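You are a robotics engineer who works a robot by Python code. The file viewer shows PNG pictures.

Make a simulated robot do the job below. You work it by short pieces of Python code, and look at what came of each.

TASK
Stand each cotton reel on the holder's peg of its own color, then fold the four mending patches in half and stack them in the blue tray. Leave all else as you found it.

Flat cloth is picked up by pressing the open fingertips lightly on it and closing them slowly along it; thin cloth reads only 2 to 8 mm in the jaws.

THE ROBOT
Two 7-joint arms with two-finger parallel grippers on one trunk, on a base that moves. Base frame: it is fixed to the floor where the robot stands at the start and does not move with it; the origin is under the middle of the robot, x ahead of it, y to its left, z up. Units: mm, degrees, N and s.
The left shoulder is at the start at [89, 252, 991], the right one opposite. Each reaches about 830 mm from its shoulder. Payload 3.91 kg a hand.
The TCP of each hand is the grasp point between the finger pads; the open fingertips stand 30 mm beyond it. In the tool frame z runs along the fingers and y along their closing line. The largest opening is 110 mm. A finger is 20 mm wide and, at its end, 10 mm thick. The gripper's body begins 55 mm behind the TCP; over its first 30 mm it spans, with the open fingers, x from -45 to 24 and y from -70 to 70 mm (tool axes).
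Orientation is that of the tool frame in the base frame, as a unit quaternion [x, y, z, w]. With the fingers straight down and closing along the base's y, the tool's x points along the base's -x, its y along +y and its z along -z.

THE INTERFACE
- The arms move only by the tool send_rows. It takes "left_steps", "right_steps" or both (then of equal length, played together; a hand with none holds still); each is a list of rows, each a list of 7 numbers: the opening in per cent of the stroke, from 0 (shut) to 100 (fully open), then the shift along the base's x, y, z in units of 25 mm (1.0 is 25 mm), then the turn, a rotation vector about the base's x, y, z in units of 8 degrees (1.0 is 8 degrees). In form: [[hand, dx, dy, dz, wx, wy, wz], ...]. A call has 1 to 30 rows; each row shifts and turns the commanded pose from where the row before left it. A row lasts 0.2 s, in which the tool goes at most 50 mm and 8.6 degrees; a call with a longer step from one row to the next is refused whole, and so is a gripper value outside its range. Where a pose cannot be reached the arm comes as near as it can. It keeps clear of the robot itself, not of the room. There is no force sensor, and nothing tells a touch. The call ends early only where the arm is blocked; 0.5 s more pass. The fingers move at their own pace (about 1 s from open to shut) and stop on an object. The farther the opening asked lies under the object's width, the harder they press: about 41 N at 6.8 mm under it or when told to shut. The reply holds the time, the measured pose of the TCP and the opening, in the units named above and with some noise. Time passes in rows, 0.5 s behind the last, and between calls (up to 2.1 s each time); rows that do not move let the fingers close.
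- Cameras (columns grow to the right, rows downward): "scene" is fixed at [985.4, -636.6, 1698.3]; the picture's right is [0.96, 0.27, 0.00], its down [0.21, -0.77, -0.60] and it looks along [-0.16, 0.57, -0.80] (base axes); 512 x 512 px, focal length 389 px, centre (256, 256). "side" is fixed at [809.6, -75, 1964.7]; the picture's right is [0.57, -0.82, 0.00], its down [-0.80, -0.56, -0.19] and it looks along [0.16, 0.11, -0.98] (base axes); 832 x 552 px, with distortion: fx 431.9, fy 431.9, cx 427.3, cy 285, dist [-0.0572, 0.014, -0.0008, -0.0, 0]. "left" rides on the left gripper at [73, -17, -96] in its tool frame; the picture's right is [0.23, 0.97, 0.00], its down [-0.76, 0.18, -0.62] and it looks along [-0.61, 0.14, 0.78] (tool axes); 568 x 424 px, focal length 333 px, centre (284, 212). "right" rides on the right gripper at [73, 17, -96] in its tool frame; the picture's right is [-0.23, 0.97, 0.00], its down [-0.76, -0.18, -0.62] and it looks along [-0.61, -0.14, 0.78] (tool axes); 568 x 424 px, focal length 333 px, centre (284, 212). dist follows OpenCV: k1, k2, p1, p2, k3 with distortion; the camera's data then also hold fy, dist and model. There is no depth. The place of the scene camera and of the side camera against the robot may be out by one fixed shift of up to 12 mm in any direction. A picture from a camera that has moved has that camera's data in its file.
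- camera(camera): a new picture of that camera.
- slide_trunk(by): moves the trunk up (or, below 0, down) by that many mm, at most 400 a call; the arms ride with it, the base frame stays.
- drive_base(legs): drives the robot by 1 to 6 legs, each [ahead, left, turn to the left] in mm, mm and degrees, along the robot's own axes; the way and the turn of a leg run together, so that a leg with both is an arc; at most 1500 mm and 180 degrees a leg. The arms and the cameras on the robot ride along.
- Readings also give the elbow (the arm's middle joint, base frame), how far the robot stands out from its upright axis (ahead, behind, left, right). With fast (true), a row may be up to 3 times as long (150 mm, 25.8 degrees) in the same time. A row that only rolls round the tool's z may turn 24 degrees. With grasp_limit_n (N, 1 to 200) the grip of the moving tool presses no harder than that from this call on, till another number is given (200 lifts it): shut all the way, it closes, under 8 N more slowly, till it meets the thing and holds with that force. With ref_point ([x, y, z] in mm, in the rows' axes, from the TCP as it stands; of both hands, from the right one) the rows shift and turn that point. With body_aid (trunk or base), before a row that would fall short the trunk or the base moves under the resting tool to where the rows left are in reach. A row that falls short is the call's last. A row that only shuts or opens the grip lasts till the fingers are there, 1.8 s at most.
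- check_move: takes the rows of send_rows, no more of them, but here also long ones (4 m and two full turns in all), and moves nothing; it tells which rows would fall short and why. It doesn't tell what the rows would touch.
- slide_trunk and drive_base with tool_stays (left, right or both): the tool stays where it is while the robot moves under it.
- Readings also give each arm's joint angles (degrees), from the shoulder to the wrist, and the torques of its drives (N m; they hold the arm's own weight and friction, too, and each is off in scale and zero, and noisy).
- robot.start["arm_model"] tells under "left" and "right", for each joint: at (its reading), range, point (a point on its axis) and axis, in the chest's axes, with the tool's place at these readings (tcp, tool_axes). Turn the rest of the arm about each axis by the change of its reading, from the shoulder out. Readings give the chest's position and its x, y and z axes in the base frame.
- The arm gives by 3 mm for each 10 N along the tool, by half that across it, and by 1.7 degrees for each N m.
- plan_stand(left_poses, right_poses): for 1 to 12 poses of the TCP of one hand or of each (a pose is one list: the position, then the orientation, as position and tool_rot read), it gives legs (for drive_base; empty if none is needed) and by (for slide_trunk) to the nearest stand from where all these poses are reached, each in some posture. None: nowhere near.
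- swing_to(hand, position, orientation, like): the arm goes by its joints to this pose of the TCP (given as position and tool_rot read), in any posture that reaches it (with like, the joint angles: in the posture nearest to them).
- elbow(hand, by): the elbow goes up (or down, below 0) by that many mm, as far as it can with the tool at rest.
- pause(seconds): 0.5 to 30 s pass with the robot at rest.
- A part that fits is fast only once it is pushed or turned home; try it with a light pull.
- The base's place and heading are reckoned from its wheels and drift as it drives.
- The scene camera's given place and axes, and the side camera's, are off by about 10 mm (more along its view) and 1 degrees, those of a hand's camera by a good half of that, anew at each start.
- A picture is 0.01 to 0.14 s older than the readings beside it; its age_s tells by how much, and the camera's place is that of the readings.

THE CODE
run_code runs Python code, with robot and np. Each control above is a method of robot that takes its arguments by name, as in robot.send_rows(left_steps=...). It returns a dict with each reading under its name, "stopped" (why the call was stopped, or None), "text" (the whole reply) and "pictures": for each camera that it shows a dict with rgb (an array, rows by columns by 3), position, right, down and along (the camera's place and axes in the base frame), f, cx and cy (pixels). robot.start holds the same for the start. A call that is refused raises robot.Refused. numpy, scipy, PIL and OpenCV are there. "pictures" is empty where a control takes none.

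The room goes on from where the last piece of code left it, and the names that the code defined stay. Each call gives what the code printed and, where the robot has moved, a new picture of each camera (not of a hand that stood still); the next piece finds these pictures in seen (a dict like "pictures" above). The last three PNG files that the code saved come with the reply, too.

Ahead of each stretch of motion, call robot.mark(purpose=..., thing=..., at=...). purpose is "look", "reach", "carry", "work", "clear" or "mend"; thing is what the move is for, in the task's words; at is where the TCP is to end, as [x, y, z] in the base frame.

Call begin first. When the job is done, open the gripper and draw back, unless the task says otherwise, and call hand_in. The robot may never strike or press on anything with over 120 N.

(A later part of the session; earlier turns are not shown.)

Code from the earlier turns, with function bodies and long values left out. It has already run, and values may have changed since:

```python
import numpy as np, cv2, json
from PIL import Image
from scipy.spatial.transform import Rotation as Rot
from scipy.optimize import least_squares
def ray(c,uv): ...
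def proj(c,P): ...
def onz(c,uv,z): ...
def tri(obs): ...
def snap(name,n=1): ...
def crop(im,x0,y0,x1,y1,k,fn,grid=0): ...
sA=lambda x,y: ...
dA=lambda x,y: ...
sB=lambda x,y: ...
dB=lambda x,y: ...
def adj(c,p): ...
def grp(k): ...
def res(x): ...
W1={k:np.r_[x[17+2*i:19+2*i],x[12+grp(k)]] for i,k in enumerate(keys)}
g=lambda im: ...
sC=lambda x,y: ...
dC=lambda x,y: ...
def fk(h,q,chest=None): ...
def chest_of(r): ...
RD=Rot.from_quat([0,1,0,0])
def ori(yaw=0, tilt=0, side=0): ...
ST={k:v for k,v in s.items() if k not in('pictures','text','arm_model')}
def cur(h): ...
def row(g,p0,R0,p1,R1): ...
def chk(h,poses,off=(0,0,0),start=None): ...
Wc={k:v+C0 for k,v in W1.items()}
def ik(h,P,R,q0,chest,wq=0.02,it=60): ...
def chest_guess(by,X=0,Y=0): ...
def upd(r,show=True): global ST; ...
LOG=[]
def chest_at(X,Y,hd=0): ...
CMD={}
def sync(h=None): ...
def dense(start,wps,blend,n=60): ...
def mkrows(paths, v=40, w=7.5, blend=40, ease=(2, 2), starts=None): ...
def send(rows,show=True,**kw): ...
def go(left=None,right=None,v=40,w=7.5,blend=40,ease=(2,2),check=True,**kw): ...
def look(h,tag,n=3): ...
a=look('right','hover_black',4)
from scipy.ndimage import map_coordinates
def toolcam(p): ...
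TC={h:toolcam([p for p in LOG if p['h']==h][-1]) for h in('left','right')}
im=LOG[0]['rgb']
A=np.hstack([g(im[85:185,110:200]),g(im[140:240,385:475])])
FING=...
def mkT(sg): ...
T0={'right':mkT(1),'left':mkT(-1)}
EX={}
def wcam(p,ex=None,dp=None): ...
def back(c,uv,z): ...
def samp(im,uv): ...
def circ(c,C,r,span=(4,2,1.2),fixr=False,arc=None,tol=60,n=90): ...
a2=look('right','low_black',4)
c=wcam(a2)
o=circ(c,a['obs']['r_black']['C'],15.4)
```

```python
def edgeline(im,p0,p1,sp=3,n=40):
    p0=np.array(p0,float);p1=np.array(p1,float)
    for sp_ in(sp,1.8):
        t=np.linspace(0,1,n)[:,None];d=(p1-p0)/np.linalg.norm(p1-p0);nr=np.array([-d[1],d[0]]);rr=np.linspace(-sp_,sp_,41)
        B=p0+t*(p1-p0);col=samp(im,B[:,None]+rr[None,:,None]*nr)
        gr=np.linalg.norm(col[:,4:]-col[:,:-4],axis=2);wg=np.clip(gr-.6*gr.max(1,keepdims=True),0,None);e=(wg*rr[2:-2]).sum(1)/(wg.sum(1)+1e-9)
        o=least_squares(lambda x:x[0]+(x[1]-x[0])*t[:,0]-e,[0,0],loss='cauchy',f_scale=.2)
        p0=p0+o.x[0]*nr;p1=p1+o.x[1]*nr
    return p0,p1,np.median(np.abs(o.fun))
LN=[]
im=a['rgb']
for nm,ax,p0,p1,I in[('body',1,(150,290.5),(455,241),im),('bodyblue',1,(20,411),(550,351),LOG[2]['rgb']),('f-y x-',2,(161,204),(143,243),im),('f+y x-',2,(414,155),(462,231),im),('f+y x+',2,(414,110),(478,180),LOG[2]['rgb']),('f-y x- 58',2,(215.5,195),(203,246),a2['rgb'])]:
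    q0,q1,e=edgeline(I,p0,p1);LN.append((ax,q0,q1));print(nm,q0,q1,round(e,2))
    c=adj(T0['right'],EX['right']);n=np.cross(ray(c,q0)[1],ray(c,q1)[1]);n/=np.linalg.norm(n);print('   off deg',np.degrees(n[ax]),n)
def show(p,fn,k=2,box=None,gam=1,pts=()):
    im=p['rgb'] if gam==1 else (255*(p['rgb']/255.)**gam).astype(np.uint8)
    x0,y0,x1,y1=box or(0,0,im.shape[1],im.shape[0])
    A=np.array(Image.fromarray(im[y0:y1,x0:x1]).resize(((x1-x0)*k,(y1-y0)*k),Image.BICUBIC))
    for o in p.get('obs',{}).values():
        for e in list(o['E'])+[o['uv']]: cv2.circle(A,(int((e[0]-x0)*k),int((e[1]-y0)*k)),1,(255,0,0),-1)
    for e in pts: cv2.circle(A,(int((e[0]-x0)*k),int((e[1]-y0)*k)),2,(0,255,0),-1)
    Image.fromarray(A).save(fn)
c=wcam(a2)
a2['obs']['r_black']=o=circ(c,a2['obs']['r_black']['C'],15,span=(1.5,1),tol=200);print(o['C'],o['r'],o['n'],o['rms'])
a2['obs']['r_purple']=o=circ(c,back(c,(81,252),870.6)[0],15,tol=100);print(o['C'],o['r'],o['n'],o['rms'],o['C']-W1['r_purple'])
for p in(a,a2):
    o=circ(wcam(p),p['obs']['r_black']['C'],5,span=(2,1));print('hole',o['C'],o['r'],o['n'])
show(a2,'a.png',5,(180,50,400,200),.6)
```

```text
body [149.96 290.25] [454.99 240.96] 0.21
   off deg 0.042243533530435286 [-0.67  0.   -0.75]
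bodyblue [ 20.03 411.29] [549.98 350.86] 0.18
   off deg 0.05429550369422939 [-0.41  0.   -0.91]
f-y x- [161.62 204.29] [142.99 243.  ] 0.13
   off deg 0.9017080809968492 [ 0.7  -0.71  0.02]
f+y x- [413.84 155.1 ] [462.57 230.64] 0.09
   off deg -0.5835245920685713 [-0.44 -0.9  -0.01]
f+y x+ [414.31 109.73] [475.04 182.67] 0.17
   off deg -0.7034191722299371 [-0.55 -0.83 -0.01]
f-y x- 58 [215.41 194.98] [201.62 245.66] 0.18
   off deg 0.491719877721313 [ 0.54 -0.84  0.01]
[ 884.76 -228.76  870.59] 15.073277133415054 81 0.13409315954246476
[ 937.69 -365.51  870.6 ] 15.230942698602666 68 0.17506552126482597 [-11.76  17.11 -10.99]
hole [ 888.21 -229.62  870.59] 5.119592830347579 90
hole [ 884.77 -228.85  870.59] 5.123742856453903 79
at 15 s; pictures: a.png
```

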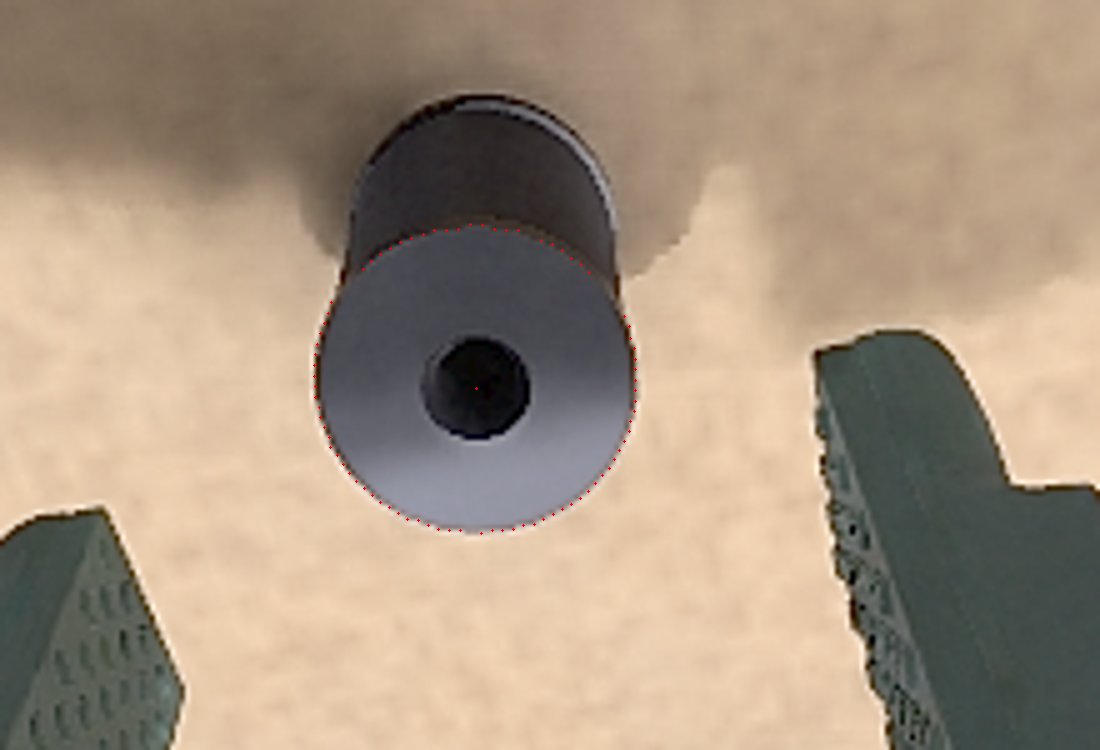

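```python
RK=[k for k in W1 if k[:2] in('r_','p_')]
CEN=np.array([1000,-160,0.])
def mapw(k,m,dz):
    P=W1[k].copy();P[2]=0;P=Rot.from_euler('z',m[3],degrees=True).apply(P-CEN)*(1+m[4]/100)+CEN;P[:2]+=m[:2]
    P[2]=m[2]+(dz if k[0]=='r' else 0);return P
def bundle(pics,verbose=True):
    ks=sorted({k for p in pics for k in p['obs'] if k in RK});n=len(pics);nk=len(ks)
    def unpack(x): return x[:6],x[6:11],x[11],x[12],x[13],x[14],x[15],x[16:16+2*nk].reshape(-1,2),x[16+2*nk:].reshape(-1,6)
    def f(x):
        ex,m,dz,rr,rp,fw,ft,dk,dp=unpack(x);c=adj(T0['right'],ex);r=[ex[:3]/4,ex[3:]/.6,[m[4]/1.0,(dz-24.6)/1,(fw-10)/1,(ft-30)/.7],dk.ravel()/.8,(dp[:,:3]/.7).ravel(),(dp[:,3:]/.15).ravel()]
        for P,uv in FING['right']: r.append((proj(c,[np.sign(P[0])*fw,P[1],ft])-uv)/.5)
        for ax,q0,q1 in LN:
            nn=np.cross(ray(c,q0)[1],ray(c,q1)[1]);r.append([np.degrees(nn[ax]/np.linalg.norm(nn))/(.05 if ax==1 else .2)])
        for i,p in enumerate(pics):
            cw=wcam(p,ex,dp[i])
            for k,o in p['obs'].items():
                if k not in ks: continue
                P=mapw(k,m,dz);P[:2]+=dk[ks.index(k)];r.append((proj(cw,P)-o['uv'])/.3)
                r.append([((rr if k[0]=='r' else rp)/((P-cw['position'])@cw['along'])-o['s'])*333/.25])
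        return np.concatenate(r)
    x0=np.r_[EX['right'],-8,11,845,0,0,24.6,15.5,24,10,30,np.zeros(2*nk+6*n)]
    o=least_squares(f,x0,loss='soft_l1');ex,m,dz,rr,rp,fw,ft,dk,dp=unpack(o.x)
    Wn={k:mapw(k,m,dz) for k in RK}
    for i,k in enumerate(ks):Wn[k][:2]+=dk[i]
    if verbose:
        print('ex',ex,'map',m,'dz',round(dz,2),'rr',round(rr,2),'rp',round(rp,2),'fw',round(fw,2),round(ft,2),'cost',round(o.cost,1),len(o.fun))
        for p,d in zip(pics,dp):print('  ',p['tag'],d)
    return ex,Wn,dict(m=m,dz=dz,rr=rr,rp=rp,dp=dp)
PICS=[a,a2]
ex,Wn,B=bundle(PICS)
for k in['r_black','p_black']:print(k,Wn[k])
```

```text
ex [-7.42  1.24  1.77 -0.33  0.46 -0.11] map [ -6.67  10.62 838.35   0.04   0.39] dz 24.45 rr 15.93 rp 23.96 fw 9.45 29.95 cost 3.6 74
   hover_black [-0.22  0.18 -0.24  0.02  0.05  0.02]
   low_black [ 0.22 -0.18  0.24 -0.01 -0.01 -0.02]
r_black [ 888.1  -229.92  862.8 ]
p_black [1032.77 -291.93  838.35]
at 15 s; pictures: none, as the robot has not moved
```

```python
EX['right']=ex
def grip(h,gv=0,lim=20,n=1):
    hs=[h] if isinstance(h,str) else h
    return send({k:[[gv,0,0,0,0,0,0]]*n for k in hs},grasp_limit_n=lim)
P=Wn['r_black']
go(right=[([P[0],P[1],862],RD,52)],v=25)
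a3=look('right','pre_black',3)
grip('right')
a4=look('right','grip_black',3)
Image.fromarray(np.hstack([a3['rgb'],a4['rgb']])).save('a.png')
for p in(a3,a4):
    o=circ(wcam(p),P,16,span=(3,1.5,1),tol=200);print(o['C'],o['r'],o['n'],o['rms'],o['uv'])
```

```text
right n 5 t 16.1 [ 887.7 -230.1  862.1] err [-0.4  -0.18  0.1 ] [0.23 0.   0.11] w 57.8 q [ 96.  56. -78. 129.  77. -93.  72.] elb [763.1, -512.9, 1043.8]
right n 1 t 17.7 [ 887.7 -230.1  861.9] err [-0.4  -0.18 -0.1 ] [0.23 0.   0.11] w 31.3 q [ 96.  56. -78. 129.  77. -92.  72.] elb [763.1, -512.9, 1043.8]
[ 887.23 -229.68  862.8 ] 15.765484562058584 81 0.09405398411077483 [274.64 198.39]
[ 887.17 -230.12  862.8 ] 15.809718366582375 63 0.11761968654960014 [273.35 198.85]
at 18 s; pictures: scene, right, side, a.png
```

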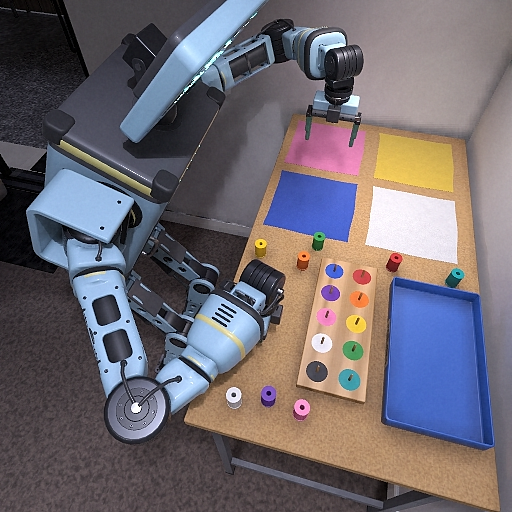

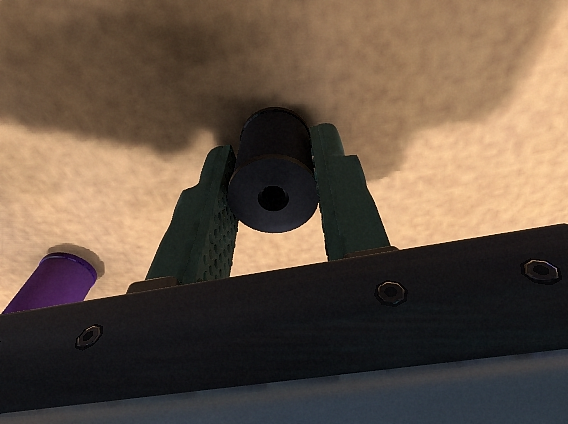

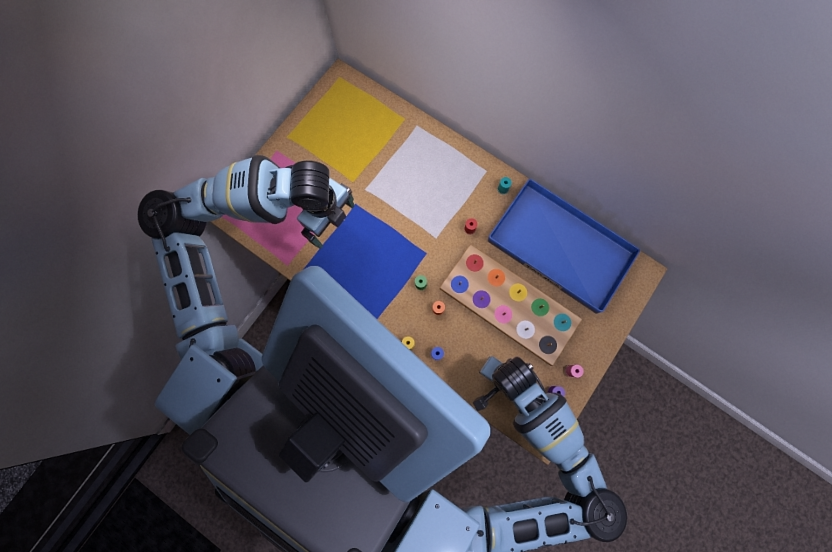

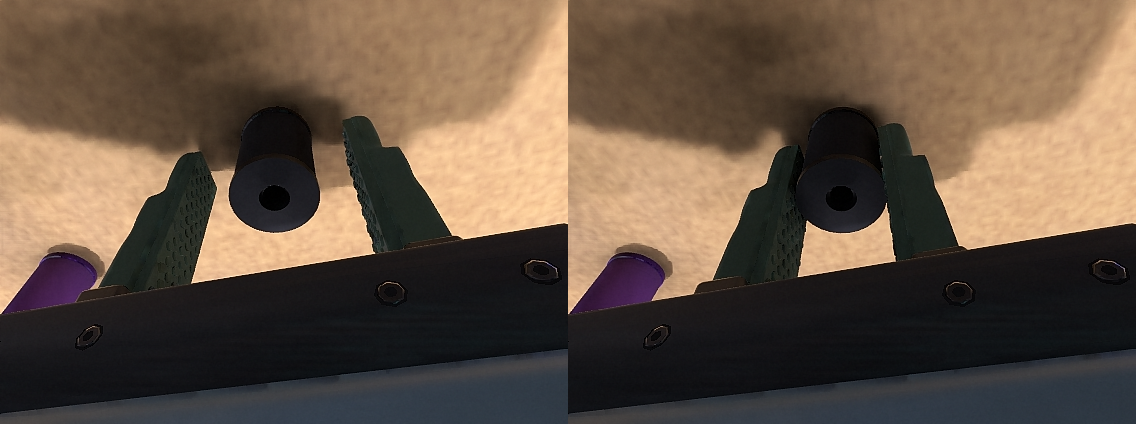

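```python
a3['obs']={'r_black':circ(wcam(a3),P,16,span=(3,1.5,1),tol=200)};PICS.append(a3)
T=Wn['p_black']
robot.mark(purpose='carry',thing='black cotton reel',at=[T[0],T[1],882])
go(right=[([P[0],P[1],945],RD,0),([T[0],T[1],945],RD,0)],blend=40)
a5=look('right','over_black',4);c=wcam(a5);a5['obs']={}
for k in['p_black','p_white','p_teal','p_green','r_pink','r_purple']:
    o=circ(c,Wn[k],24 if k[0]=='p' else 16,span=(3,1.5,1))
    if o:
        print(k,o['C'],round(o['r'],2),o['n'],round(o['rms'],2),o['C']-Wn[k])
        if o['n']>25:a5['obs'][k]=o
o=circ(c,a5['P']+[0,0,.8],16,span=(3,1.5,1),tol=200);print('held',o['C']-a5['P'],o['r'],o['n'],o['uv'])
show(a5,'a.png',2,None,.7,o['E'])
```

```text
right n 8 t 19.8 [1032.8 -292.1  944.9] err [ 0.03 -0.17 -0.1 ] [-0.11  0.    0.11] w 31.3 q [ 109.   50.  -73.   96.   85. -100.   46.] elb [800.0, -487.9, 1085.0]
p_black [1034.25 -292.46  838.35] 23.57 65 0.11 [ 1.47 -0.53  0.  ]
p_white [1034.04 -223.51  838.35] 23.65 90 0.09 [ 1.41 -0.86  0.  ]
p_teal [1104.1  -291.64  838.35] 24.39 24 0.15 [0.14 0.58 0.  ]
p_green [1105.15 -223.2   838.35] 23.59 70 0.12 [ 1.45 -0.64  0.  ]
r_pink [1016.6  -383.08  862.8 ] 15.79 89 0.11 [ 1.92 -0.05  0.  ]
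held [-0.41 -0.03  0.8 ] 15.80395422672072 70 [273.41 198.95]
at 20 s; pictures: scene, right, side, a.png
```

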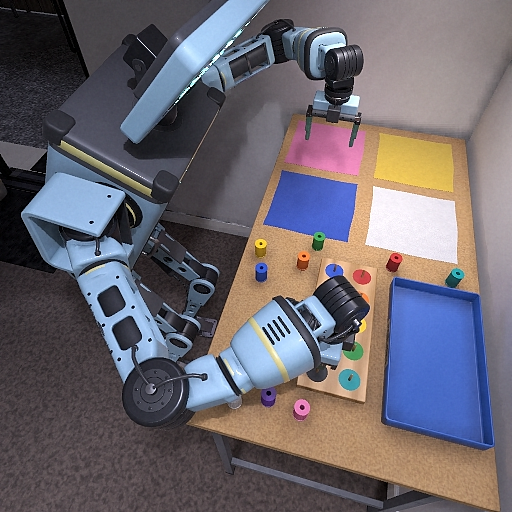

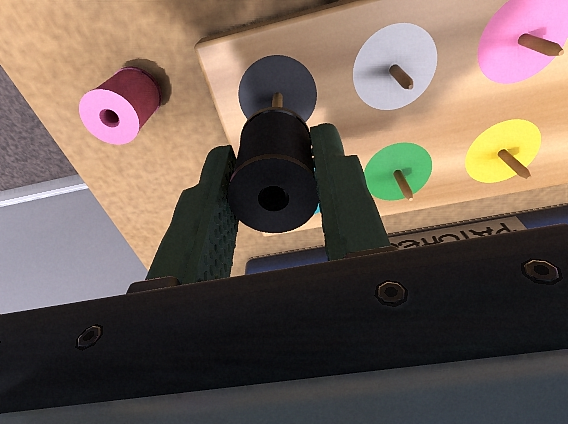

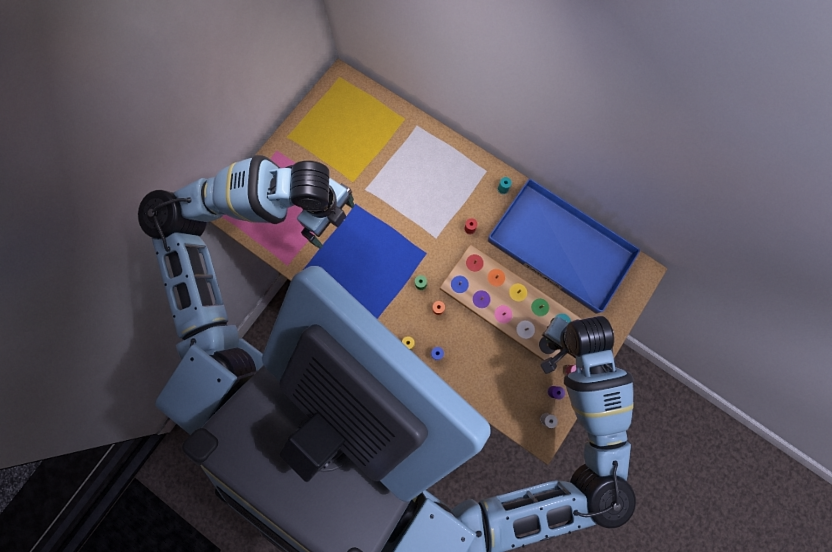

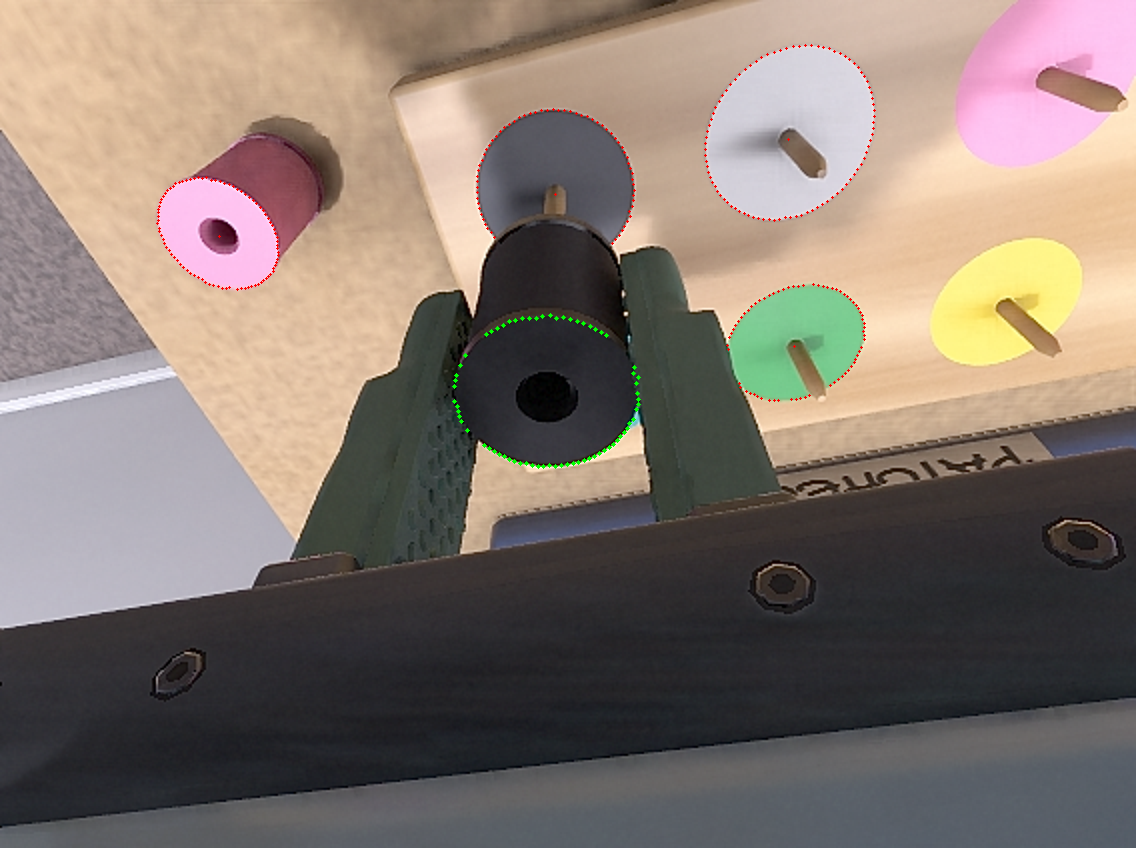

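```python
del a5['obs']['r_pink'];a5['obs']['r_pink']=circ(c,Wn['r_pink'],16,span=(3,1.5,1))
for k in['p_yellow','p_pink']:
    o=circ(c,Wn[k],24,span=(3,1.5,1));a5['obs'][k]=o
PICS.append(a5);ex,Wn,B=bundle(PICS);EX['right']=ex
c=wcam(a5);ZT=Wn['r_black'][2];ZD=Wn['p_black'][2];print(ZT,ZD)
pg=circ(c,Wn['p_black'],24,span=(3,1.5,1));print(pg['C'],pg['r'])
top=circ(c,a5['P']+[0,0,ZT-862],16,span=(3,1.5,1),tol=200);print(top['C']-a5['P'],top['r'])
for p in(a3,a4,a5):
  for hh in(42,43.5,45):
    o=circ(wcam(p),p['P']+[0,0,ZT-862-hh],15.9,span=(2,1.2),arc=(115,235),tol=300,fixr=True,n=50);print(p['tag'],hh,o['C']-p['P'],o['n'],round(o['rms'],2))
# peg tips
for k,uv in[('p_white',(410.5,86.5)),('p_yellow',(529,176)),('p_green',(410,198))]:
    print(k,[(z,(back(c,uv,ZD+z)[0]-circ(c,Wn[k],24,span=(3,1.5,1))['C'])[:2].round(1).tolist()) for z in(28,30,32)])
```

```text
ex [-7.51  1.22  1.72 -0.33  0.5  -0.12] map [ -5.    11.25 835.91   0.12   1.42] dz 24.55 rr 16.11 rp 23.98 fw 9.45 29.95 cost 7.4 111
   hover_black [-0.04  0.2  -0.22 -0.    0.03  0.03]
   low_black [ 0.2  -0.17 -0.05  0.02  0.   -0.01]
   pre_black [ 0.14 -0.04 -0.14 -0.   -0.   -0.  ]
   over_black [-0.31  0.01  0.48  0.01  0.03 -0.  ]
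860.4609201520324 835.9141214008673
[1035.   -292.68  835.91] 23.85541830113934
[ 1.24 -0.5  -1.54] 16.198698437734613
pre_black 42 [ -0.23   0.67 -43.54] 37 0.13
pre_black 43.5 [  0.28   0.49 -45.04] 38 0.13
pre_black 45 [  0.79   0.36 -46.54] 38 0.11
grip_black 42 [ -0.26   0.14 -43.54] 40 0.09
grip_black 43.5 [  0.26  -0.04 -45.04] 39 0.09
grip_black 45 [  0.78  -0.18 -46.54] 40 0.09
over_black 42 [  0.83  -0.42 -43.54] 26 0.1
over_black 43.5 [  1.35  -0.58 -45.04] 23 0.13
over_black 45 [  0.85  -0.31 -46.54] 19 0.1
p_white [(28, [1.0, 0.9]), (30, [0.3, 0.3]), (32, [-0.5, -0.3])]
p_yellow [(28, [1.4, 2.1]), (30, [-0.2, 0.7]), (32, [-1.8, -0.7])]
p_green [(28, [1.7, 0.5]), (30, [0.1, -0.1]), (32, [-1.5, -0.7])]
at 20 s; pictures: none, as the robot has not moved
```

```python
d=pg['C'][:2]-top['C'][:2];xy=CMD['right'][0][:2]+d;print(d)
go(right=[([*xy,918],RD,0),([*xy,881.5],RD,0)],v=[20,10],blend=0,ease=(1,2))
a6=look('right','seat_black',3)
o=circ(wcam(a6),a6['P']+[1,0,ZT-862],16,span=(3,1.5,1),tol=200);print(o['uv'],top['uv'],o['r'],ST['right_joint torques'])
show(a6,'a.png',2,None,.7,o['E'])
```

```text
[ 0.96 -0.09]
right n 7 t 21.4 [1033.3 -292.1  881.8] err [-0.44 -0.08  0.3 ] [-0.11 -0.    0.11] w 31.3 q [104.  50. -77.  96.  81. -93.  45.] elb [795.9, -488.9, 1061.9]
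[273.47 198.95] [273.42 198.94] 16.193572178028475 [16.73, 1.34, 7.62, 0.54, 0.01, 0.0, -0.04]
at 21 s; pictures: scene, right, side, a.png
```

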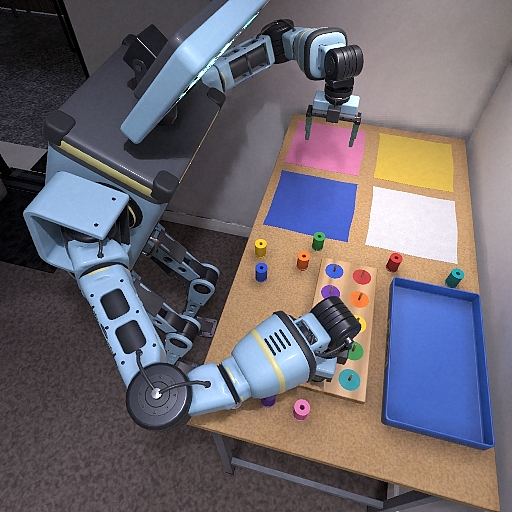

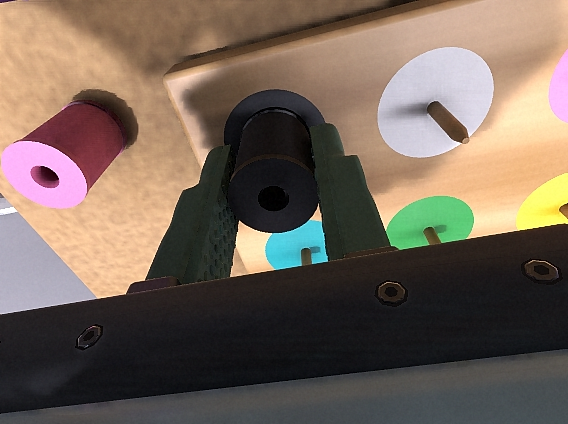

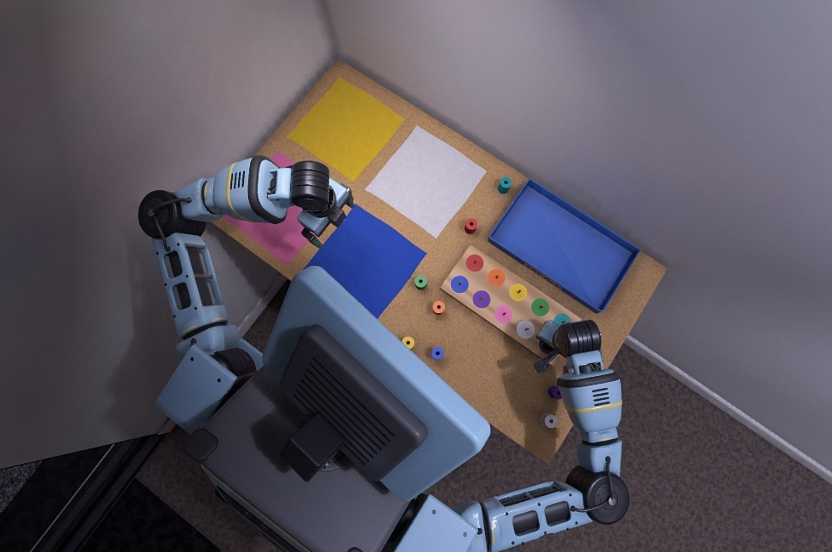

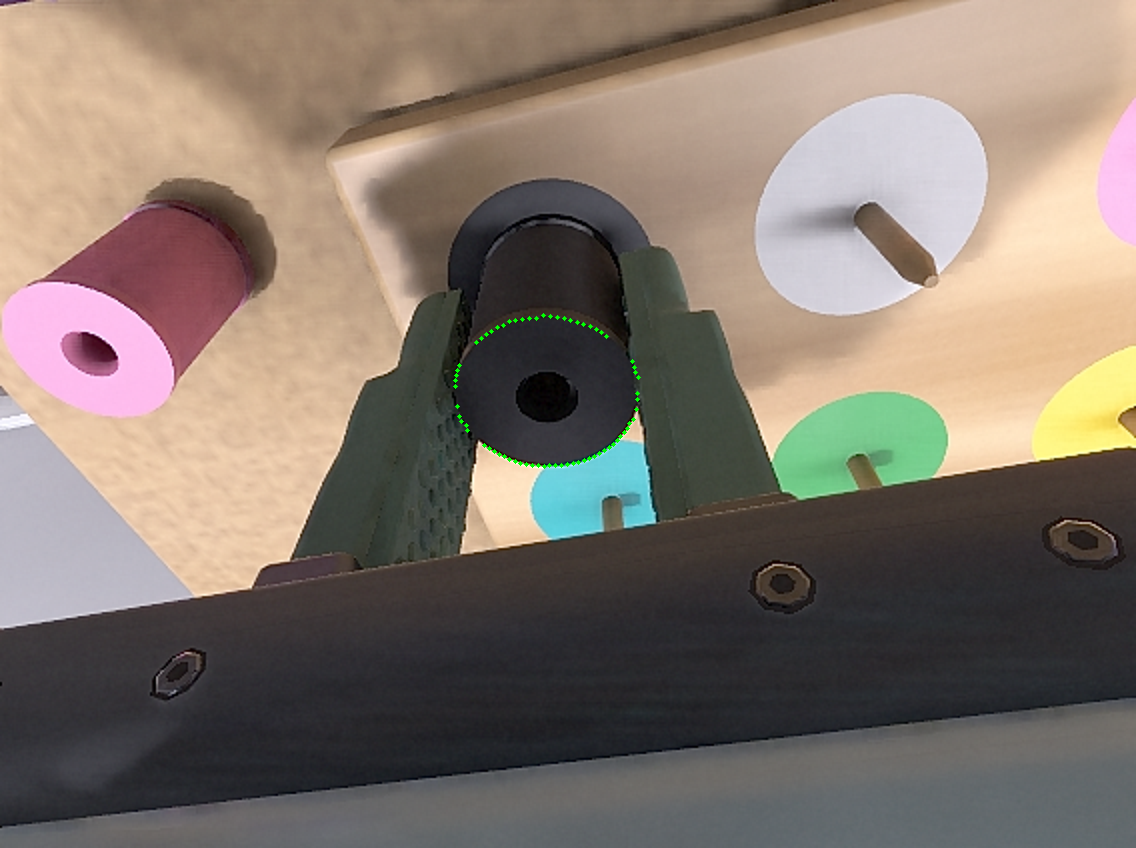

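```python
OPEN=50
def addobs(p,ks,minn=45):
    c=wcam(p);p.setdefault('obs',{})
    for k in ks:
        uv=proj(c,Wn[k])
        if (Wn[k]-c['position'])@c['along']<30 or not(15<uv[0]<553 and 15<uv[1]<314-uv[0]*.16-10):continue
        o=circ(c,Wn[k],24 if k[0]=='p' else 16.1,span=(3,1.5,1))
        if o and o['n']>=minn and abs(o['r']-(24 if k[0]=='p' else 16.1))<.8 and np.linalg.norm(o['C']-Wn[k])<4:p['obs'][k]=o
    return p['obs']
DONE=['black']
def free_keys(skip=()): return [k for k in RK if k[2:] not in DONE and k not in skip]
def release(col):
    robot.mark(purpose='clear',thing=col+' cotton reel',at=[float(x) for x in CMD['right'][0]])
    send({'right':[[OPEN,0,0,0,0,0,0]]},show=False)
    if col not in DONE:DONE.append(col)
def pick(col,R=RD,zt=945):
    P=Wn['r_'+col];p0=CMD['right'][0];R0=CMD['right'][1];zg=ZT+1.5
    robot.mark(purpose='reach',thing=col+' cotton reel',at=[float(P[0]),float(P[1]),zg])
    go(right=[([p0[0],p0[1],zt+8],R0,OPEN),([P[0],P[1],zt],R,OPEN),([P[0],P[1],zg],R,OPEN)],v=[35,45,28],blend=[35,40])
    p=look('right','pre_'+col,2);o=circ(wcam(p),P,16.1,span=(5,2,1),tol=200);e=o['C']-p['P'];print('reel off',e,round(o['r'],2),o['n'])
    if np.abs(e[:2]).max()>4 or abs(o['r']-16.1)>.6: show(p,'a.png',2,None,.7,o['E']);raise RuntimeError('off')
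    addobs(p,free_keys());p['obs']['r_'+col]=o;PICS.append(p)
    grip('right');assert 29<ST['right_gripper_width']<34
    return e
def over(col,R=RD,zt=948,e=(0,0)):
    T=Wn['p_'+col];p0=CMD['right'][0];R0=CMD['right'][1]
    robot.mark(purpose='carry',thing=col+' cotton reel',at=[float(T[0]),float(T[1]),882])
    go(right=[([p0[0],p0[1],zt+10],R0,0),([T[0]-e[0],T[1],zt-3],R,0)],v=[35,45],blend=30)
    return align(col)
def align(col):
    p=look('right','over_'+col,3);c=wcam(p);addobs(p,free_keys(['r_'+col]));PICS.append(p)
    pg=circ(c,Wn['p_'+col],24,span=(3,1.5,1));top=circ(c,p['P']+[0,0,-1.5],16.1,span=(4,1.5,1),tol=200)
    bot=circ(c,top['C']-[0,0,43.5],16.1,span=(2,1.2),arc=(115,235),tol=300,fixr=True,n=50)
    d=pg['C'][:2]-top['C'][:2]
    print('peg',pg['C'],round(pg['r'],2),pg['n'],'top',top['C']-p['P'],round(top['r'],2),top['n'],'bot-top',bot['C']-top['C'],bot['n'],'d',d)
    print({k:((o['C']-Wn[k])[:2].round(1).tolist(),round(o['r'],2)) for k,o in p['obs'].items()})
    show(p,'a.png',2,None,.7,list(top['E'])+list(bot['E']))
    return dict(d=d,top=top,pg=pg,bot=bot)
def seat(col,al,dz=0):
    xy=CMD['right'][0][:2]+al['d'];R=CMD['right'][1];z=ZD+45.3+dz
    go(right=[([*xy,z+36],R,0),([*xy,z],R,0)],v=[22,12],blend=0,ease=(1,2))
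    p=look('right','seat_'+col,2);o=circ(wcam(p),p['P']+[0,0,-1.5],16.1,span=(4,1.5,1),tol=200)
    sl=np.linalg.norm(o['uv']-al['top']['uv']);print('slip px',round(sl,2),'r',round(o['r'],2));show(p,'b.png',1,None,.7,o['E'])
    if sl>3.5 or abs(ST['right_position'][2]-z)>2: raise RuntimeError('not seated')
release('black')
p=look('right','rel_black',2);o=circ(wcam(p),p['P']+[1,0,-1.5],16,span=(3,1.5,1),tol=200);print('after release',o['uv'],o['r'])
e=pick('pink');al=over('pink',e=e)
```

```text
after release [273.65 196.88] 15.979488458386239
right n 9 t 24.4 [1016.3 -384.9  861.5] err [-0.68 -0.1  -0.46] [-0.23  0.    0.11] w 55.4 q [ 99.  61. -75.  95.  80. -89.  34.] elb [745.0, -529.9, 1062.0]
reel off [ 0.25  0.81 -1.04] 15.93 84
right n 1 t 26.0 [1016.2 -385.   861.5] err [-0.78 -0.2  -0.46] [-0.23  0.    0.11] w 30.6 q [ 99.  61. -75.  95.  80. -89.  34.] elb [744.0, -530.1, 1062.0]
right n 10 t 28.4 [1034.  -152.4  945. ] err [-0.47  0.32  0.  ] [0.   0.   0.11] w 30.6 q [ 110.   32.  -75.   94.   83. -101.   61.] elb [860.9, -401.9, 1079.9]
peg [1034.51 -152.42  835.91] 24.0 49 top [ 0.75 -0.3  -1.5 ] 16.02 77 bot-top [ -0.28   0.27 -43.5 ] 44 d [-0.24  0.28]
{'p_blue': ([-0.3, 0.6], np.float64(23.94)), 'p_purple': ([0.1, 0.3], np.float64(23.9)), 'p_pink': ([-0.2, 0.3], np.float64(24.0)), 'p_white': ([0.0, 0.6], np.float64(23.94)), 'p_red': ([0.4, 0.4], np.float64(23.91)), 'p_orange': ([-0.1, 0.3], np.float64(23.96)), 'p_teal': ([-0.4, 1.3], np.float64(23.76))}
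at 28 s; pictures: scene, right, side, a.png
```

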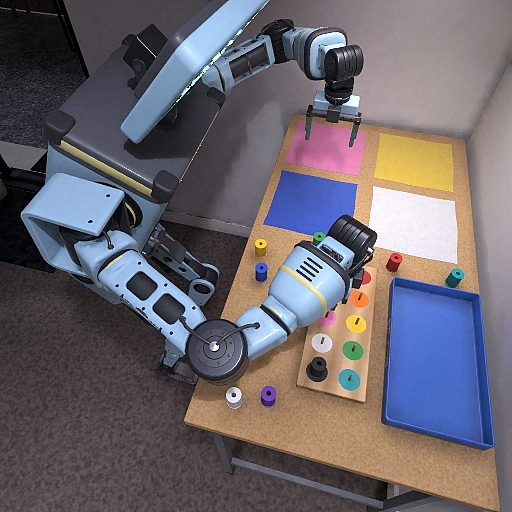

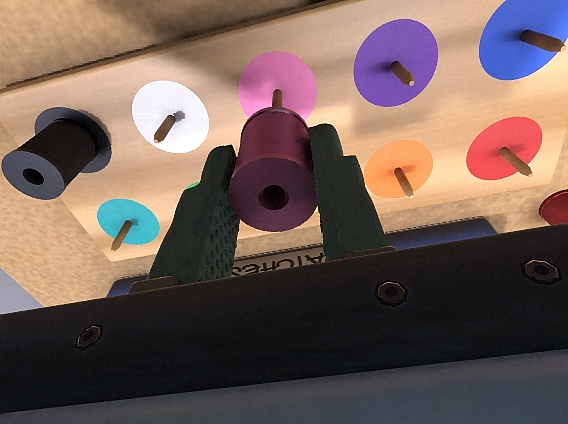

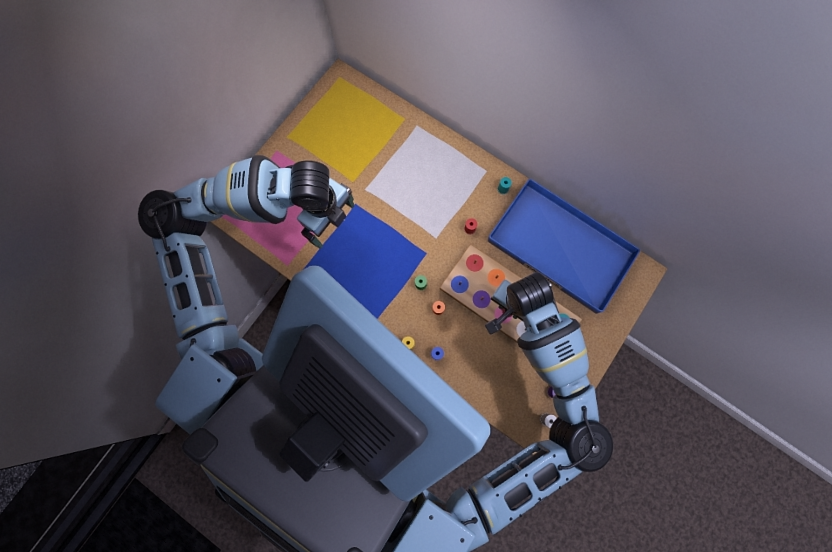

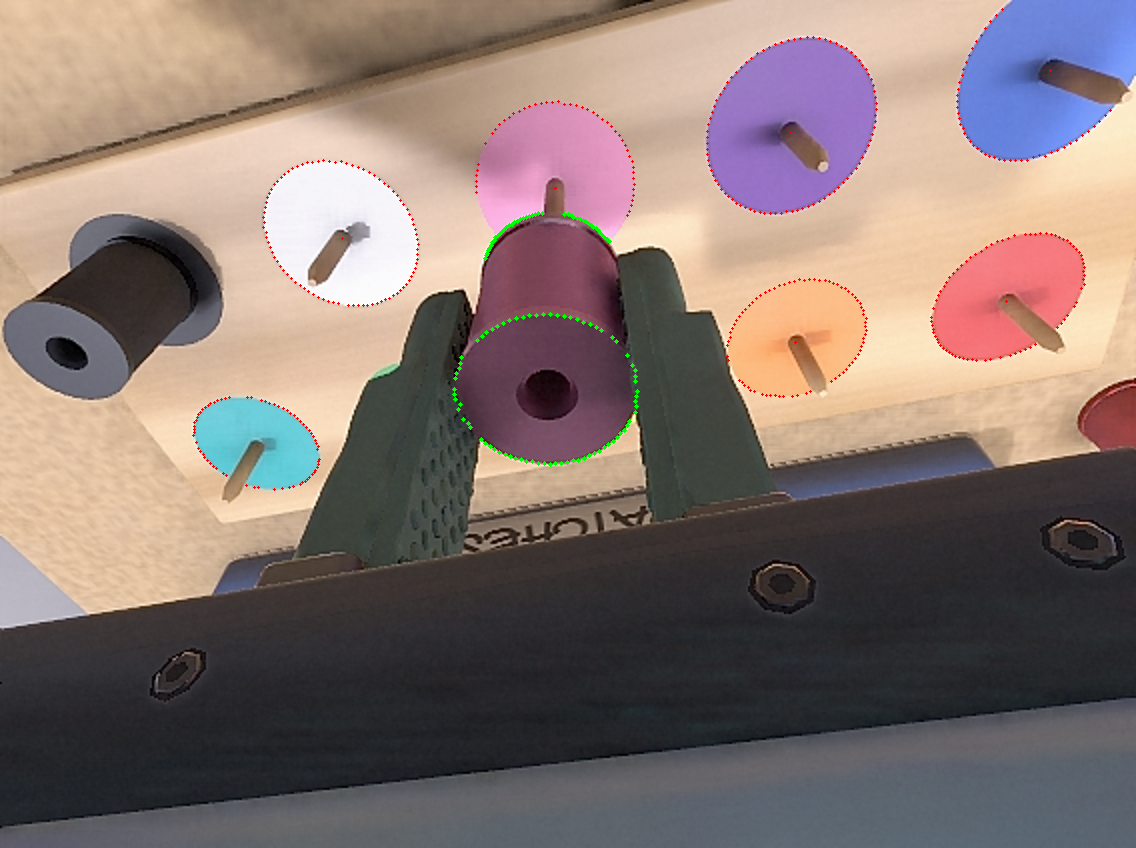

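```python
seat('pink',al,-.8);release('pink')
e=pick('white');al=over('white',e=e)
```

```text
right n 6 t 29.8 [1033.5 -152.3  881.5] err [-0.73  0.14  1.09] [0.11 0.   0.11] w 30.6 q [105.  32. -78.  93.  79. -95.  60.] elb [855.1, -404.0, 1052.0]
slip px 0.01 r 16.02
right n 13 t 33.6 [ 873.7 -396.5  861.6] err [-1.02  0.08 -0.36] [-0.11  0.    0.23] w 55.4 q [ 91.  83. -74. 126.  81. -83.  43.] elb [630.1, -581.9, 1093.0]
reel off [ 1.62  0.03 -1.14] 16.18 85
right n 1 t 35.2 [ 873.9 -396.4  861.7] err [-0.82  0.18 -0.26] [-0.11  0.    0.23] w 30.6 q [ 91.  83. -74. 126.  81. -83.  43.] elb [630.1, -581.9, 1093.0]
right n 10 t 37.7 [1032.1 -222.2  945.7] err [-0.89  0.54  0.7 ] [-0.11 -0.11  0.  ] w 30.3 q [ 110.   41.  -74.   97.   84. -101.   54.] elb [832.0, -451.1, 1081.1]
peg [1034.66 -222.61  835.91] 23.95 35 top [ 1.72 -0.49 -1.5 ] 16.2 78 bot-top [ -0.73   0.3  -43.5 ] 47 d [0.85 0.08]
{'p_purple': ([0.3, -0.1], np.float64(23.85)), 'p_orange': ([0.1, -0.0], np.float64(23.95)), 'p_yellow': ([0.2, -0.1], np.float64(24.06))}
at 38 s; pictures: scene, right, side, b.png, a.png
```

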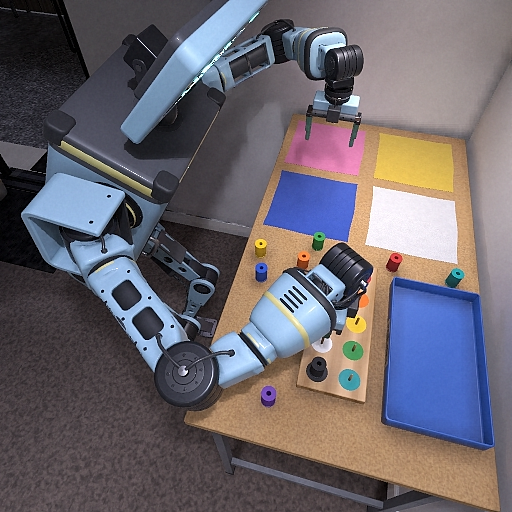

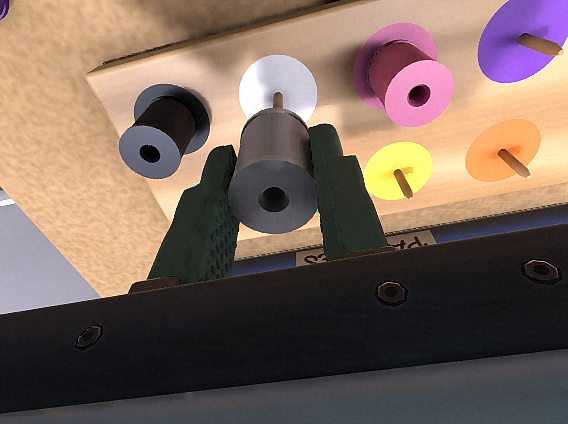

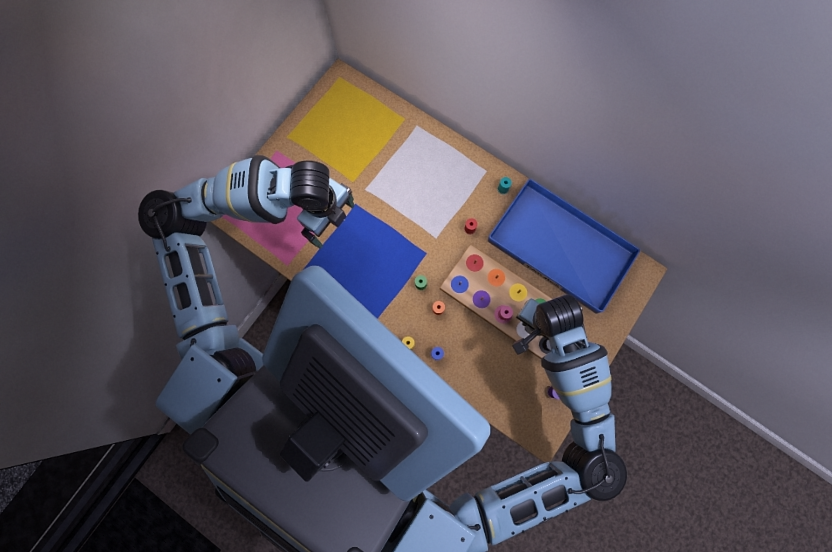

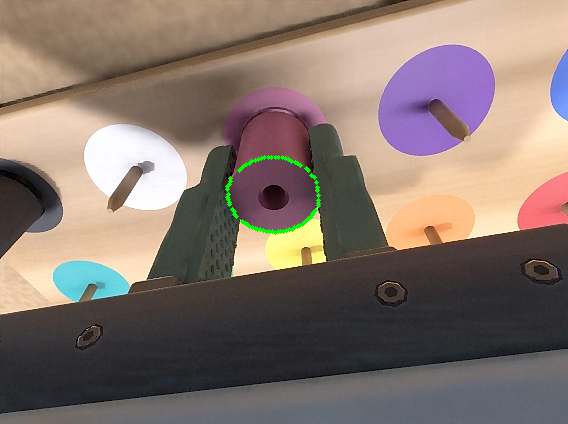

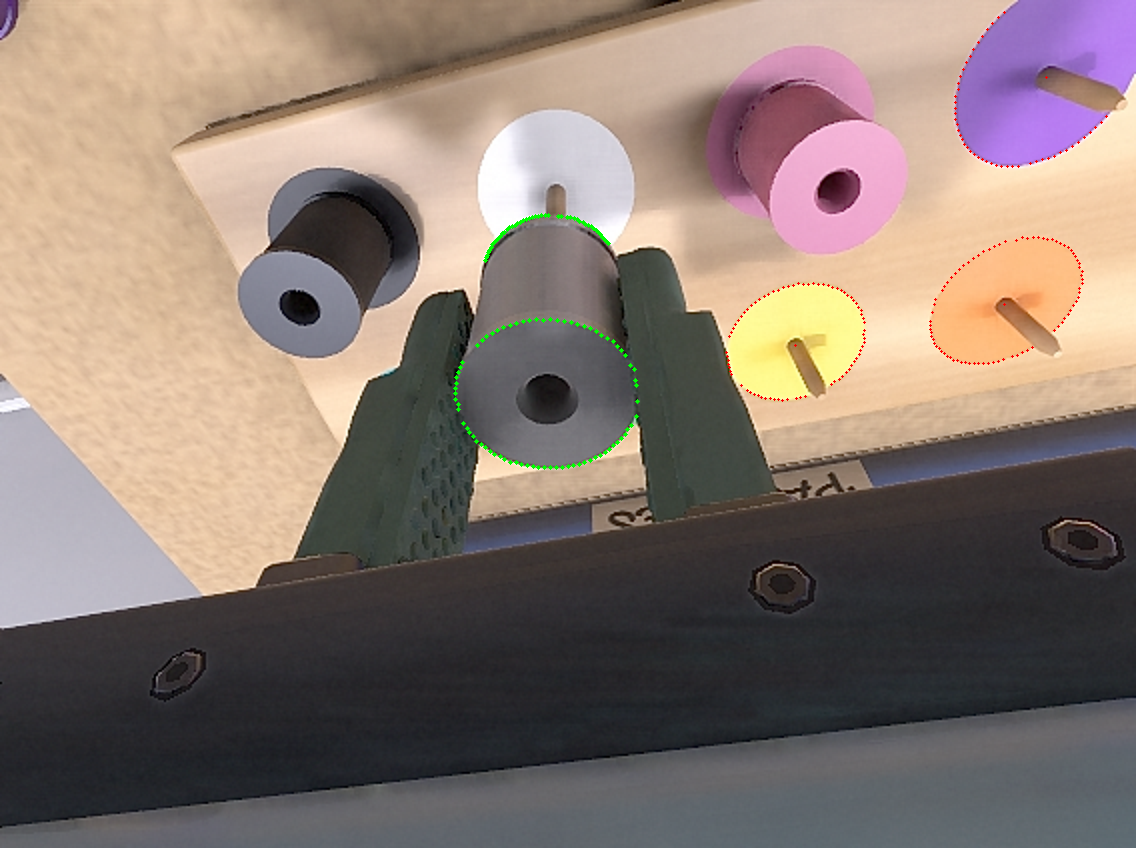

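```python
def mixd(al):
    b=(al['bot']['C']-al['top']['C'])[:2]
    if al['bot']['n']>30 and np.abs(b).max()<3: al['d']=al['pg']['C'][:2]-al['top']['C'][:2]-.6*b
    return al
seat('white',mixd(al),-.3);release('white')
e=pick('purple');al=over('purple',e=e)
```

```text
right n 6 t 39.3 [1033.5 -222.7  880.7] err [-0.77  0.14 -0.21] [ 0.   -0.11  0.11] w 30.3 q [103.  41. -76.  96.  79. -95.  53.] elb [825.7, -451.0, 1051.1]
slip px 0.04 r 16.2
right n 11 t 42.8 [ 943.8 -374.2  861.8] err [-0.56  0.56 -0.16] [-0.11 -0.11  0.11] w 55.4 q [ 97.  70. -76. 113.  81. -87.  42.] elb [697.0, -558.0, 1072.1]
reel off [ 0.71 -0.13 -1.34] 16.08 83
right n 1 t 44.3 [ 943.8 -374.2  861.8] err [-0.56  0.56 -0.16] [-0.11 -0.11  0.11] w 30.9 q [ 97.  71. -76. 113.  81. -87.  42.] elb [697.0, -558.0, 1072.1]
right n 12 t 47.1 [1033.   -82.4  944.6] err [-0.39  0.39 -0.4 ] [ 0.11 -0.11  0.  ] w 30.9 q [ 111.   21.  -76.   89.   82. -101.   66.] elb [882.9, -346.7, 1079.8]
peg [1033.94  -81.99  835.91] 23.84 55 top [ 0.87 -0.46 -1.5 ] 16.12 73 bot-top [ -0.55   0.44 -43.5 ] 43 d [0.07 0.87]
{'p_blue': ([-0.4, 1.0], np.float64(23.91)), 'p_purple': ([-0.2, 0.8], np.float64(23.84)), 'p_red': ([0.3, 0.7], np.float64(23.93)), 'p_green': ([-0.8, 1.4], np.float64(23.7)), 'p_teal': ([-1.2, 2.6], np.float64(23.58))}
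at 47 s; pictures: scene, right, side, b.png, a.png
```

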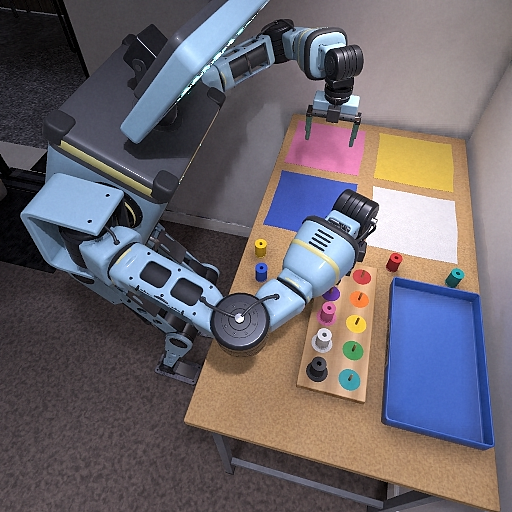

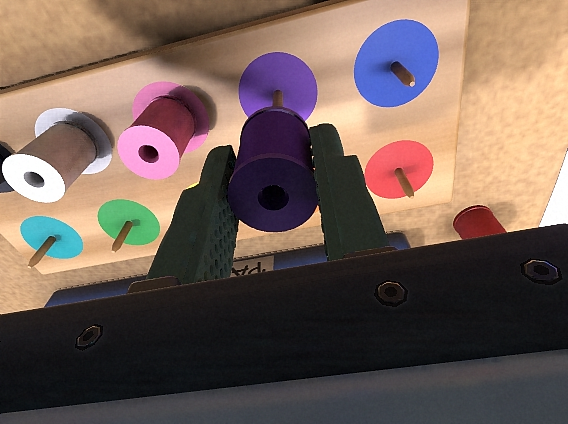

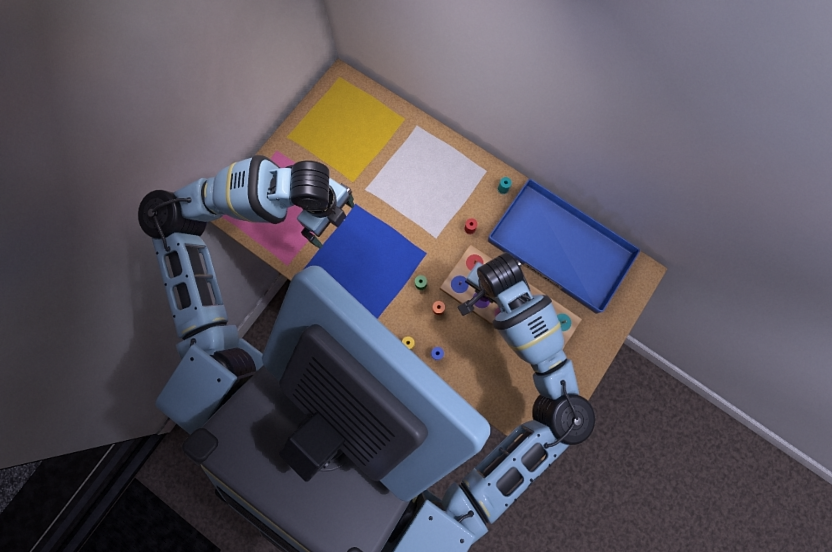

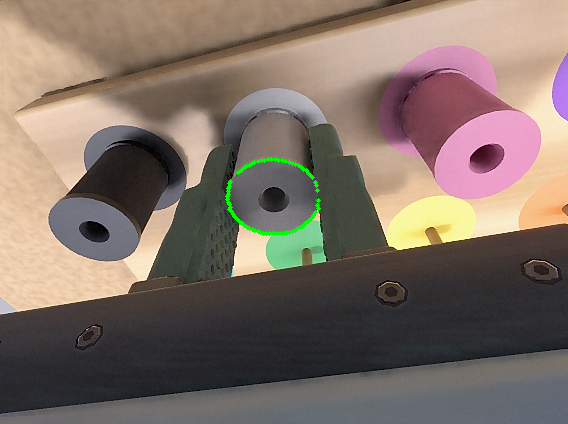

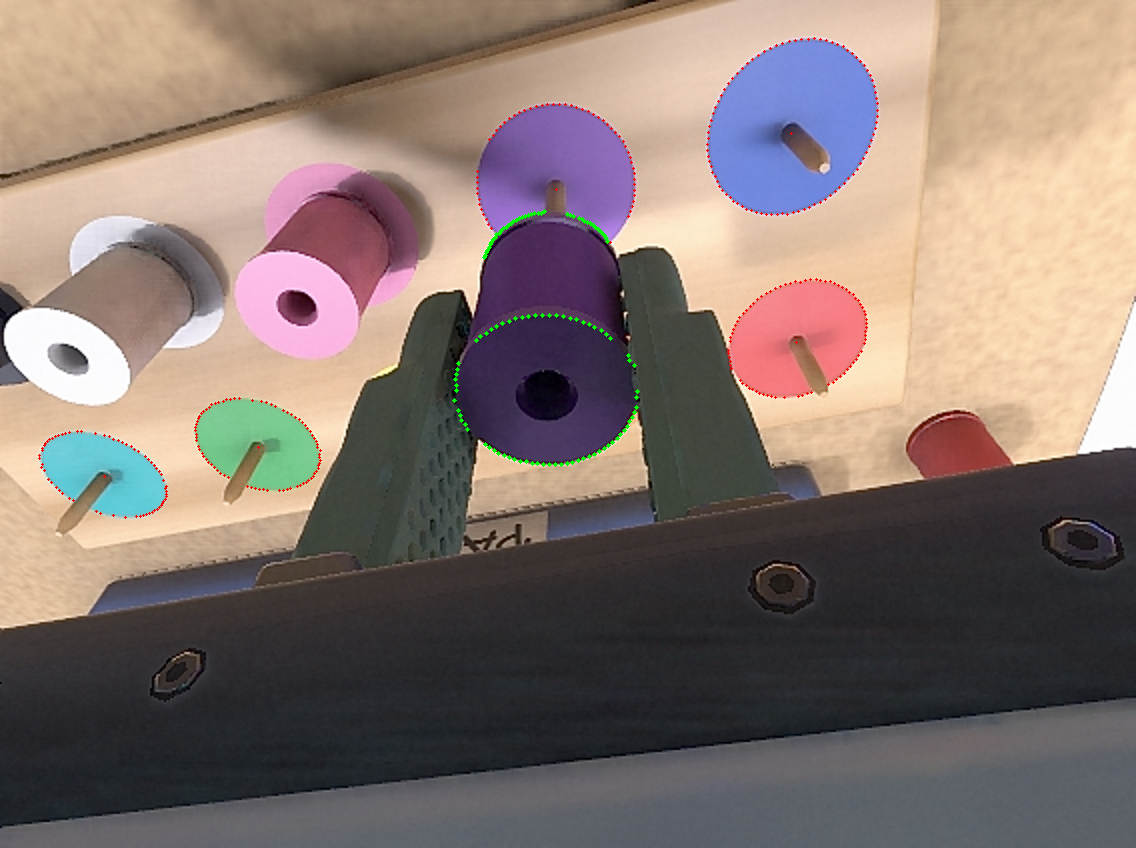

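```python
seat('purple',mixd(al),-.5);release('purple')
e=pick('orange');al=over('orange',e=e)
```

```text
right n 6 t 48.6 [1032.9  -81.8  880.9] err [-0.89  0.38  0.19] [0.23 0.   0.11] w 30.9 q [105.  22. -79.  88.  78. -95.  65.] elb [877.0, -348.0, 1050.0]
slip px 0.04 r 16.1
right n 9 t 51.4 [947.4  -3.4 861.3] err [-0.88  0.14 -0.66] [ 0.23 -0.11  0.11] w 55.1 q [106.  14. -86.  99.  78. -92.  84.] elb [885.9, -306.0, 1043.2]
reel off [-0.04  0.11 -0.84] 16.06 81
right n 1 t 52.7 [947.4  -3.2 861.4] err [-0.88  0.34 -0.56] [ 0.23 -0.11  0.11] w 31.3 q [106.  14. -86.  99.  78. -92.  84.] elb [885.9, -306.0, 1043.2]
right n 9 t 55.0 [1105.7  -81.4  944.4] err [-0.71  1.04 -0.6 ] [-0.11 -0.23  0.23] w 30.9 q [115.  14. -80.  66.  83. -97.  52.] elb [893.9, -303.0, 1101.0]
peg [1105.62  -81.9   835.91] 23.77 65 top [ 0.46 -0.47 -1.5 ] 16.18 72 bot-top [ -0.68   0.22 -43.5 ] 42 d [-0.54 -0.03]
{'r_red': ([-0.4, 0.2], np.float64(15.91)), 'p_red': ([-0.3, 0.2], np.float64(23.81)), 'p_orange': ([-0.7, 0.5], np.float64(23.77)), 'p_yellow': ([-0.4, 0.9], np.float64(23.82)), 'p_green': ([-0.3, 1.6], np.float64(23.72))}
at 55 s; pictures: scene, right, side, b.png, a.png
```

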